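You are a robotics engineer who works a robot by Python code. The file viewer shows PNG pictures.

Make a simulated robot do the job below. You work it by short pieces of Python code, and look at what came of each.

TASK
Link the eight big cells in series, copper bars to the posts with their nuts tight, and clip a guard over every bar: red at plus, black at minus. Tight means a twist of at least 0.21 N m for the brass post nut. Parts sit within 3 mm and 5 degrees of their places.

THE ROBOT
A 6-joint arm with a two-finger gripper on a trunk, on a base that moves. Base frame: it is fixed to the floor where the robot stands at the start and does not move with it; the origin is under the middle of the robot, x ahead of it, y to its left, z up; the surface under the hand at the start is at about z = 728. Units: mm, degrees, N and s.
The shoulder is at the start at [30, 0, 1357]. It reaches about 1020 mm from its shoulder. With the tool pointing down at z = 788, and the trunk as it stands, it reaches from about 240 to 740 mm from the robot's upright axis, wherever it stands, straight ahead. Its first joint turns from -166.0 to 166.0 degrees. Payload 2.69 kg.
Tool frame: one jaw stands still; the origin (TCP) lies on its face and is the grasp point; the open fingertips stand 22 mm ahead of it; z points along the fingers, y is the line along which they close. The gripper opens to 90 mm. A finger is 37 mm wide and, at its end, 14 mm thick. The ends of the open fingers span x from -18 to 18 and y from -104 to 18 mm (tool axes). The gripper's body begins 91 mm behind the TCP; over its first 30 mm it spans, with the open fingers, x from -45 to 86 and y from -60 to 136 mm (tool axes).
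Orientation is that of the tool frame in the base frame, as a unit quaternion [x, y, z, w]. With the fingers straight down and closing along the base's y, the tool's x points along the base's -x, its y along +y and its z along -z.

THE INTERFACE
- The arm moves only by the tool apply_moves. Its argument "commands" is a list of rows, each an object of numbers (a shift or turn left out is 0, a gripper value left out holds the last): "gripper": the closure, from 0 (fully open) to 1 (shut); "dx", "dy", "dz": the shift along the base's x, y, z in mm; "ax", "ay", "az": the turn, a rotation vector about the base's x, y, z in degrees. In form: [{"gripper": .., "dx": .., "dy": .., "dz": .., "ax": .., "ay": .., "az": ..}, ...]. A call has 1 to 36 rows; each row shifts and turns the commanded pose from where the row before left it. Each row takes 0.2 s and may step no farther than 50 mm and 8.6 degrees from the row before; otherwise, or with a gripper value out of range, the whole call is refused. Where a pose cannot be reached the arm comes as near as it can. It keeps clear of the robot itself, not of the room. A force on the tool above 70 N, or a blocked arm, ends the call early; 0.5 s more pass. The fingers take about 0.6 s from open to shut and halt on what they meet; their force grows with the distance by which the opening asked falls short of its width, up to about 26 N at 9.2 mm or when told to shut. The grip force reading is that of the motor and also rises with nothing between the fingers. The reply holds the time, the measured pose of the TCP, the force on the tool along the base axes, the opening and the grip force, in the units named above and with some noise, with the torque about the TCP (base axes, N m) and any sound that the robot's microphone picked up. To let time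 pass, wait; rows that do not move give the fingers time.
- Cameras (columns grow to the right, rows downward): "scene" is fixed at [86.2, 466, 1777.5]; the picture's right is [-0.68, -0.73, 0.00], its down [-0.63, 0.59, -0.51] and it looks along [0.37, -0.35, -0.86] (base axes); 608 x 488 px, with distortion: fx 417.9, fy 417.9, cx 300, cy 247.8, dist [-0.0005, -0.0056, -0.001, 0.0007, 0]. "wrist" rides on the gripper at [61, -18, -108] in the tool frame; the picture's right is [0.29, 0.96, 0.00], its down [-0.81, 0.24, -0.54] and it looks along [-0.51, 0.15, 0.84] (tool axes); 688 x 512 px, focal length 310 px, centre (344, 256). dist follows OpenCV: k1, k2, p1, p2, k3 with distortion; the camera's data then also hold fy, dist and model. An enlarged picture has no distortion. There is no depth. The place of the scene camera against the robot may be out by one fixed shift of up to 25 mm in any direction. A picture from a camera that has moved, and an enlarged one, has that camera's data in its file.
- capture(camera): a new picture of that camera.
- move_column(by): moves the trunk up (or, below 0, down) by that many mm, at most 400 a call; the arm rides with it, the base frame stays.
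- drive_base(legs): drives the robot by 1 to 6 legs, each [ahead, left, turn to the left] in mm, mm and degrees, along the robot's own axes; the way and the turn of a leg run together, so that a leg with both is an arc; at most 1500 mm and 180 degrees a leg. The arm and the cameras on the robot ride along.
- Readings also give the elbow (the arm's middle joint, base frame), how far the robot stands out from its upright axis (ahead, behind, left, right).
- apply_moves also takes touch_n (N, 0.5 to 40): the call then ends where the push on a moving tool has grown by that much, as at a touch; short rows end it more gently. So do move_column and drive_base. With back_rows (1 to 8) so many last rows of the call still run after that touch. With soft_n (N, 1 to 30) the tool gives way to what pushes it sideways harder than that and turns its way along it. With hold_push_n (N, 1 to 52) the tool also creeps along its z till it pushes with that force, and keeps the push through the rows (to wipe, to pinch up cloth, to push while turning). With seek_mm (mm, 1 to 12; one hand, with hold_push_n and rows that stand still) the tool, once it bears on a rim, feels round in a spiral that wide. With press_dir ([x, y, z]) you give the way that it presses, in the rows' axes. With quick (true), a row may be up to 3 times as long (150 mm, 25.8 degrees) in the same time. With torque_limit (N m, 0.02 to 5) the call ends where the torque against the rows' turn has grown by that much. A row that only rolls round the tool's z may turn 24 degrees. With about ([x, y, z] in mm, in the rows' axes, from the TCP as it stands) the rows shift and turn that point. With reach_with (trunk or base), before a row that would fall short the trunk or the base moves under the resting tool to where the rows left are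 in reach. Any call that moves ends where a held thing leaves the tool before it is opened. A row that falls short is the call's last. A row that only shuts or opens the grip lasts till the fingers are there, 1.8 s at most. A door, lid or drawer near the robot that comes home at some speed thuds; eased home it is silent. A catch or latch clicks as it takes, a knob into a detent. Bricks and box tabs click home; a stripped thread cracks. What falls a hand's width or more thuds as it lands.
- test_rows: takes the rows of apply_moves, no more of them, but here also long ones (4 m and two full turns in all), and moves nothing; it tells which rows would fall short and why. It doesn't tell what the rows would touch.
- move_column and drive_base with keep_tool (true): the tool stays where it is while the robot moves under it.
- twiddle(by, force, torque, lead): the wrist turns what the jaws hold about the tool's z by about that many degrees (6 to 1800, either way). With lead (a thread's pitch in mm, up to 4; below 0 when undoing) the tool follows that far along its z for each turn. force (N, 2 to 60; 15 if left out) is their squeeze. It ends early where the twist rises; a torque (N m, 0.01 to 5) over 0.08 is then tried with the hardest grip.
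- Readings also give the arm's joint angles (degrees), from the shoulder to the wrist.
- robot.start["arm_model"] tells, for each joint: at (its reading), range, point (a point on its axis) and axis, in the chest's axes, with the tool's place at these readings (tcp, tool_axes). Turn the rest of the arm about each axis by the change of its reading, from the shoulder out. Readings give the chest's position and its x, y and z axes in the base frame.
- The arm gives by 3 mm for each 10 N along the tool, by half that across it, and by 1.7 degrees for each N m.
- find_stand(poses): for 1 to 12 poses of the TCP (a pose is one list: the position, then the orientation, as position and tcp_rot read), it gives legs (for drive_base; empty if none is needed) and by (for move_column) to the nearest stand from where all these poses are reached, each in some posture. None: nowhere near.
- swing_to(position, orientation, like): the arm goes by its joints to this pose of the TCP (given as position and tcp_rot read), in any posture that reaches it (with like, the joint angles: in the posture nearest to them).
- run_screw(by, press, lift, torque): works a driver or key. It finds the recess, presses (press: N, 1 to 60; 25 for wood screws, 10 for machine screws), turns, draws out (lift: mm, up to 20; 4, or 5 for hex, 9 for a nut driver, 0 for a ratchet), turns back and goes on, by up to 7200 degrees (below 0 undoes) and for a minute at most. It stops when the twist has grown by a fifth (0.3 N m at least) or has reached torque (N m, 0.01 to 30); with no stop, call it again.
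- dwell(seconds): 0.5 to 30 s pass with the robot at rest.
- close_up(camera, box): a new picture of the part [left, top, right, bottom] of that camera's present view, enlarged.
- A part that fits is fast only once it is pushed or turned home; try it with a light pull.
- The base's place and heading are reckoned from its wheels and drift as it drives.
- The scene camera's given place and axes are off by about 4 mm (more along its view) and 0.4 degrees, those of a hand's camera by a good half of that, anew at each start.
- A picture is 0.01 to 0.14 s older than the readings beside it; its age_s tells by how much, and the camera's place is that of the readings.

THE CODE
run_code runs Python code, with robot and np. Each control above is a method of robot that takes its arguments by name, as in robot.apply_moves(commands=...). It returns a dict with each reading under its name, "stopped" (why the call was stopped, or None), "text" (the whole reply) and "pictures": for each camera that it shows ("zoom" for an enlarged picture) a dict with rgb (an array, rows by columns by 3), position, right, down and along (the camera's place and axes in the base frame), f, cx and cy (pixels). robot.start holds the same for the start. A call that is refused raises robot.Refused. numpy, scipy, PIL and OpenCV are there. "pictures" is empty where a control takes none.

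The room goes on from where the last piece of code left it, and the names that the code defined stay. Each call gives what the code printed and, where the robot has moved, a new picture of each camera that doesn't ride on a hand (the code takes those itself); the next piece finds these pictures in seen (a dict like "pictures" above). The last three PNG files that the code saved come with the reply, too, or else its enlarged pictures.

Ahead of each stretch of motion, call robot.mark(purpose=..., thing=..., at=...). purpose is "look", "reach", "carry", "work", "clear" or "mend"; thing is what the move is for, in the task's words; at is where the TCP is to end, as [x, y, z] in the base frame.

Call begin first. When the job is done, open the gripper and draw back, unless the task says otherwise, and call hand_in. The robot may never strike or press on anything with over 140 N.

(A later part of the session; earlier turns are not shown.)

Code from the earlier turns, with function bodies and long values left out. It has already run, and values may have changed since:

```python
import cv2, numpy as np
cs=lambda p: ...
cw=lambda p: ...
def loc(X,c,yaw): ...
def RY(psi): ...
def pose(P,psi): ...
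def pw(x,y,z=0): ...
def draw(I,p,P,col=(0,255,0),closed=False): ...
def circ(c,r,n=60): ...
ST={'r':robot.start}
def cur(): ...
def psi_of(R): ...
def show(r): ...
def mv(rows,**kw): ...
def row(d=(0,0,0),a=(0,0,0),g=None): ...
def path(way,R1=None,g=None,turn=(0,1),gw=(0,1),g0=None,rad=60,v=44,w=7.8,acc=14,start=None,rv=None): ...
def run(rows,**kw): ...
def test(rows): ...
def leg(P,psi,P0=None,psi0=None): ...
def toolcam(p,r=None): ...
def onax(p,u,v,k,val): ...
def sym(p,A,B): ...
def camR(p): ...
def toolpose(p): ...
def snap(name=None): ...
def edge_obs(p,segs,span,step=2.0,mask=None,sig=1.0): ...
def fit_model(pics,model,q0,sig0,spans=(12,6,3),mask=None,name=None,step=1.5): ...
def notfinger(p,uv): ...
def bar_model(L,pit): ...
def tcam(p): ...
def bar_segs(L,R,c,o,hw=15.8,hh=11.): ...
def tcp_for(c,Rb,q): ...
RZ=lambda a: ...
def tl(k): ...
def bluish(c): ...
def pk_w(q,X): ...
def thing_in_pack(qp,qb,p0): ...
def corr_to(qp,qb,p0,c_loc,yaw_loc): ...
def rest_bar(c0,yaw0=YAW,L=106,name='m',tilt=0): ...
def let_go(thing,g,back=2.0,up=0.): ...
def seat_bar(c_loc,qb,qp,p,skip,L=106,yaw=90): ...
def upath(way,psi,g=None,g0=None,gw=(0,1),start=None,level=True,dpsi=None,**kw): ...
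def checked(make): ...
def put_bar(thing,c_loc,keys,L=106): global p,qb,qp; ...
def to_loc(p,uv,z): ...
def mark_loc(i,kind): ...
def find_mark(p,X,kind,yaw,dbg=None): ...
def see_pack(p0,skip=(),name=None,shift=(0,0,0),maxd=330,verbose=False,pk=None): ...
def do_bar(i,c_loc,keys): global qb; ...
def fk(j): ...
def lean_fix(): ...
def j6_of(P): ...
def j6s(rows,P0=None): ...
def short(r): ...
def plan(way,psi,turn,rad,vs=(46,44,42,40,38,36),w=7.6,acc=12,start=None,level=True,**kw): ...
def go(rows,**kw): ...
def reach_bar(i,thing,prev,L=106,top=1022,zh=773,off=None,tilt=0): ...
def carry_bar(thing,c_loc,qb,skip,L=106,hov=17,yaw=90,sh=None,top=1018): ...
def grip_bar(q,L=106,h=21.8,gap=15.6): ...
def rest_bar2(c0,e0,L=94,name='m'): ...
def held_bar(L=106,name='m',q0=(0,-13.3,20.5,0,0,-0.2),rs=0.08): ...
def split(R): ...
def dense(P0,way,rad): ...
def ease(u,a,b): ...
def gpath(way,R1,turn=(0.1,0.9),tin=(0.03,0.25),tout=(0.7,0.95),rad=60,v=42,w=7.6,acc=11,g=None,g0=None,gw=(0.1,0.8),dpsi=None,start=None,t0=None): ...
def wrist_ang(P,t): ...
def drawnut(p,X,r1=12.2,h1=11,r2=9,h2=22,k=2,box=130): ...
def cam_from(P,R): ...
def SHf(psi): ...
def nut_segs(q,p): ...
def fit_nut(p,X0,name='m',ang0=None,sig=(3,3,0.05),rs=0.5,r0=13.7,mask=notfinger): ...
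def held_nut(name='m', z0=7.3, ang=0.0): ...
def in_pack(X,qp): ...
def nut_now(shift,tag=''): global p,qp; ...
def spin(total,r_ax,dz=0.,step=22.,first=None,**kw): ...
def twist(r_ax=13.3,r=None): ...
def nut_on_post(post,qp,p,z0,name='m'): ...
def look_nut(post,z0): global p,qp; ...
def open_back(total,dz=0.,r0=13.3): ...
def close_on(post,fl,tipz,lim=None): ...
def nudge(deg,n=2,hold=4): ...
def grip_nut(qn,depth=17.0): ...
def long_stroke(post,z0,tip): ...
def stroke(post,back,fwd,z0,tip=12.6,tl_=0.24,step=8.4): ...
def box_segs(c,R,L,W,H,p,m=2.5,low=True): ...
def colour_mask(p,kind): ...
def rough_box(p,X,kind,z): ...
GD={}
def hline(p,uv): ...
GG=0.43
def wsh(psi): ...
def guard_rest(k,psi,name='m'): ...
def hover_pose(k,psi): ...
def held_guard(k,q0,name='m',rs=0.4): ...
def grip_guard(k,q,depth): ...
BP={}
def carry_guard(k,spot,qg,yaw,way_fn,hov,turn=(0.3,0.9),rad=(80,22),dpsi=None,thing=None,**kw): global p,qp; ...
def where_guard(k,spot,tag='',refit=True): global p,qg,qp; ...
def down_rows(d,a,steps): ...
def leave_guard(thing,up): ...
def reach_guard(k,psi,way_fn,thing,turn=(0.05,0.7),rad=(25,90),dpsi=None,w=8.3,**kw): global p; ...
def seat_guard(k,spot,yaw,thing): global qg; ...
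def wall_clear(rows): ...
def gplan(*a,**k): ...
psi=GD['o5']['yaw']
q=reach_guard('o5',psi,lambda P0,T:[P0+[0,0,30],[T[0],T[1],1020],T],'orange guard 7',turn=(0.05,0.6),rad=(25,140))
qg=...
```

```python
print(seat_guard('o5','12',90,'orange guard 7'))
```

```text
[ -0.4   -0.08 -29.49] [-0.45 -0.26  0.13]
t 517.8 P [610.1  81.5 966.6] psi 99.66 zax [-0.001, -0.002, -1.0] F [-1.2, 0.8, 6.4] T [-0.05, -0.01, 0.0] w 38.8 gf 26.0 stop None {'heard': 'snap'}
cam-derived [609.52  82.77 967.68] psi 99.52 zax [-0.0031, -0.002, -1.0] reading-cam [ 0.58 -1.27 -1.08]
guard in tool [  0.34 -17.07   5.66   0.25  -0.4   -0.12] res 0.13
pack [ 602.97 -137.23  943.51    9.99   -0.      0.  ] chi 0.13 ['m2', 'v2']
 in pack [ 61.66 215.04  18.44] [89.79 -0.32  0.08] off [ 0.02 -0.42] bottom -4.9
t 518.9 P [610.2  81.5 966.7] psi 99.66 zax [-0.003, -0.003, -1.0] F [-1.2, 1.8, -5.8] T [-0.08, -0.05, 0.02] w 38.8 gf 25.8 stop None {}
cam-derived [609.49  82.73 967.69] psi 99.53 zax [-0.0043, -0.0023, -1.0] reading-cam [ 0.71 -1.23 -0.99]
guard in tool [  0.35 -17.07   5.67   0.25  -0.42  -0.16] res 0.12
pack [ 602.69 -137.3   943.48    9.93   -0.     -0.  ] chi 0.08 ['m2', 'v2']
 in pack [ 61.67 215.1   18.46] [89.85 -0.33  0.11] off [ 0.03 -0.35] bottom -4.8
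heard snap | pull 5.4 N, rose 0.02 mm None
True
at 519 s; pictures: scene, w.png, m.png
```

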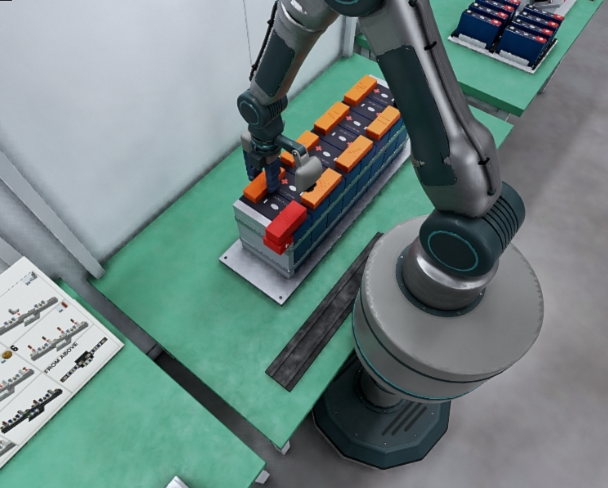

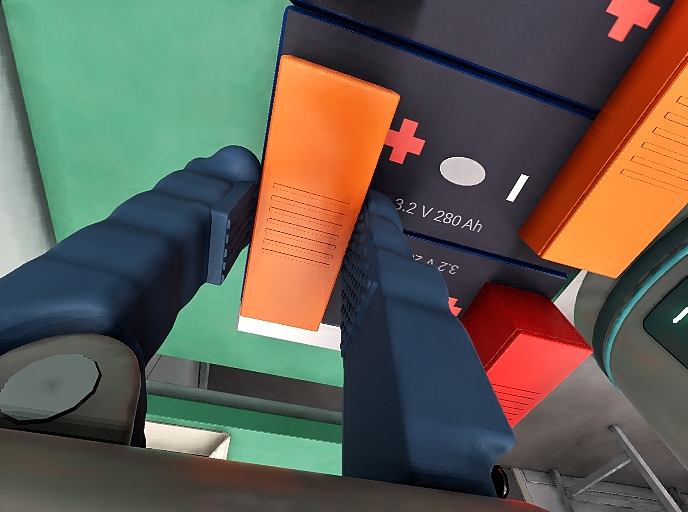

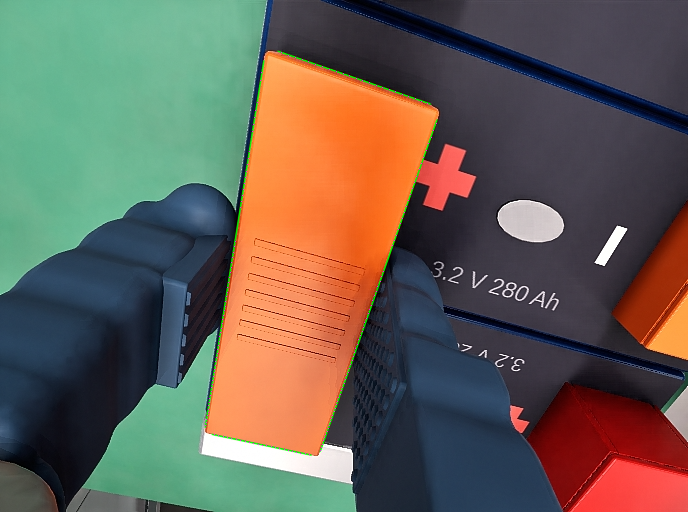

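```python
P0,Rs=cur()
rows=[row(g=GG),row(3.0*Rs.apply([0,1,0])*[1,1,0]+[0,0,2]),row((0,0,9)),row((0,0,16)),row((0,0,26),g=0.3),row((0,0,32),g=0.1),row((0,0,26),g=0.0),row((0,0,12),g=0.0)]
t=robot.test_rows(commands=rows); print(t['text'])
robot.mark(purpose='clear',thing='orange guard 7',at=[float(P0[0]),float(P0[1]),float(P0[2]+123)])
go(rows); p=snap('w')
z=robot.close_up(camera='scene',box=[210,60,440,290])
from PIL import Image
Image.fromarray(z['pictures']['zoom']['rgb']).save('final_zoom.png')
```

```text
every row is in reach
t 522.5 P [ 605.1   82.  1091.1] psi 99.66 zax [-0.001, -0.002, -1.0] F [-0.4, 0.5, 0.2] T [0.0, 0.01, -0.03] w 89.8 gf 0.1 stop None {}
cam-derived [ 605.54   81.21 1092.81] psi 99.56 zax [-0.0016, -0.0042, -1.0] reading-cam [-0.44  0.79 -1.71]
at 522 s; pictures: scene, w.png, final_zoom.png
```

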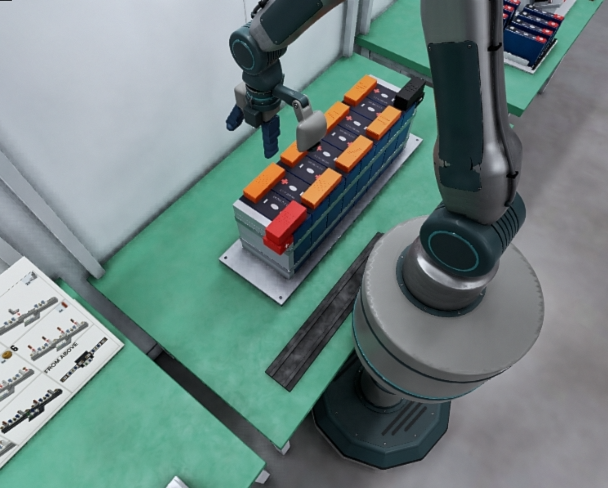

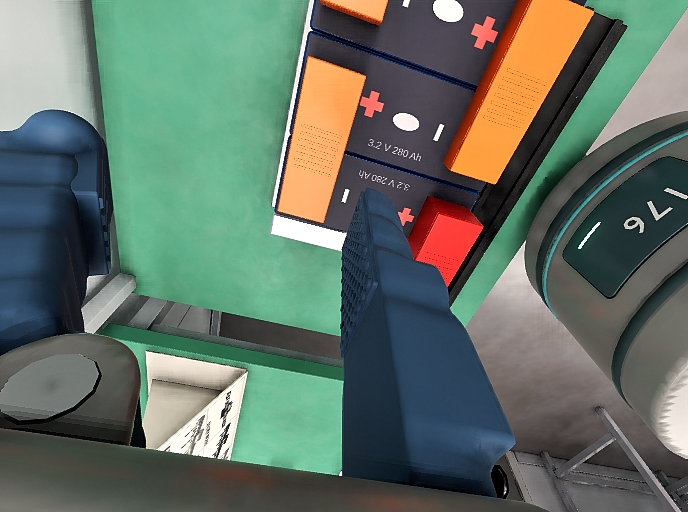

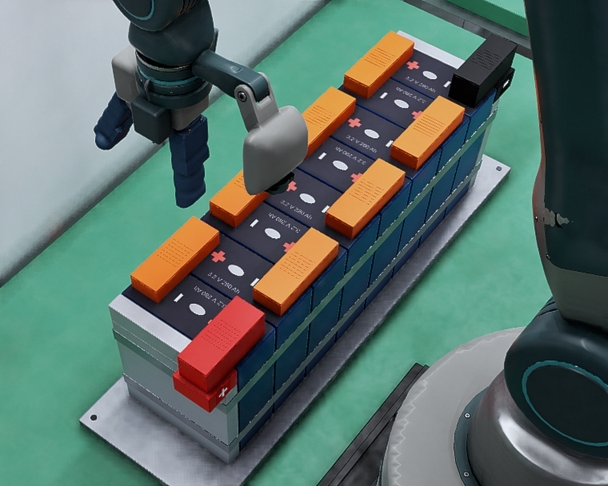

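```python
import cv2
def pj(c,P):
    d=np.asarray(P,float)-np.asarray(c['position'],float)
    z=d@np.asarray(c['along']); return np.array([c['cx']+c['f']*(d@np.asarray(c['right']))/z, c['cy']+c['f']*(d@np.asarray(c['down']))/z])
for name,box in (('fa.png',[230,140,350,260]),('fb.png',[305,65,430,180])):
    zz=robot.close_up(camera='scene',box=box)['pictures']['zoom']; c=cs(zz)
    im=cv2.resize(np.ascontiguousarray(zz['rgb']),None,fx=2,fy=2,interpolation=cv2.INTER_CUBIC)
    for s in BP:
        L,W,H=(101.3,39.2,38) if s in('plus','minus') else (113.5,39.2,23.3)
        x,y=BP[s][:2]; top=H-4.8
        pts=np.array([pj(c,pw(x+a*W/2,y+b*L/2,top)) for a,b in((1,1),(1,-1),(-1,-1),(-1,1))])
        cv2.polylines(im,[np.round((pts+0.5)*2-0.5).astype(np.int32)],True,(0,255,255),1,cv2.LINE_AA)
    Image.fromarray(im).save(name)
```

```text
at 522 s; pictures: fa.png, fb.png
```

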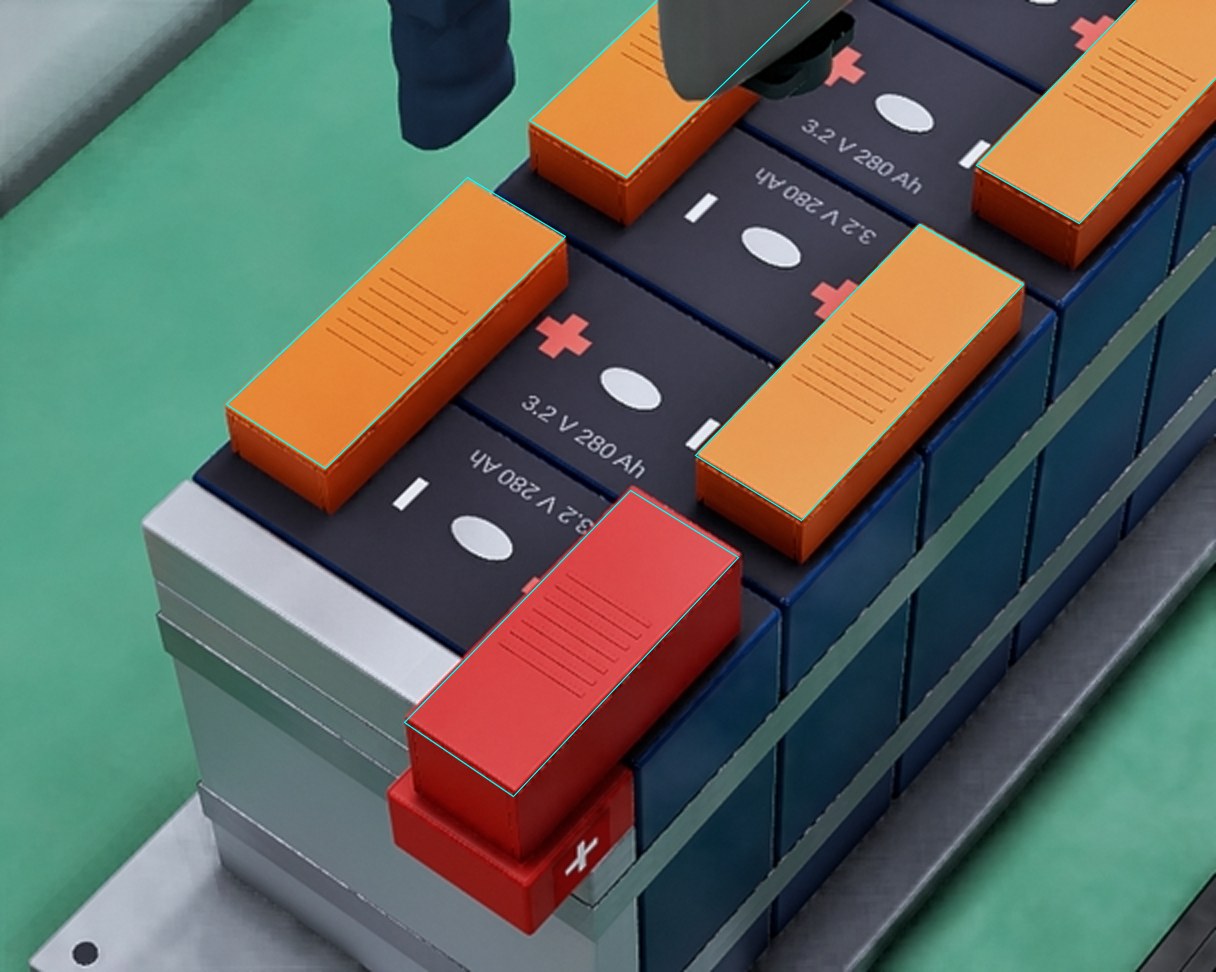

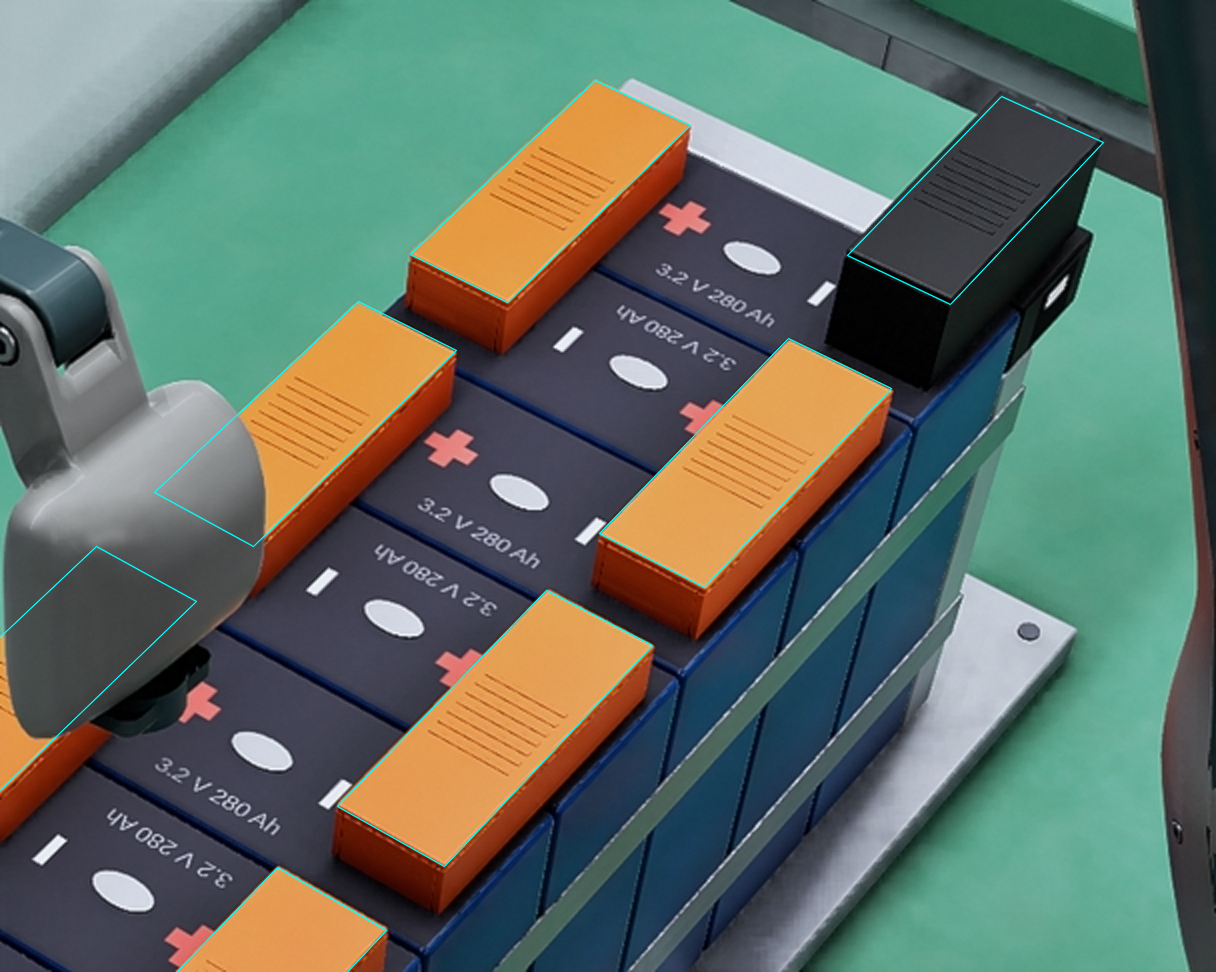

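Request:
hand_in()

```text
Handed in.
```

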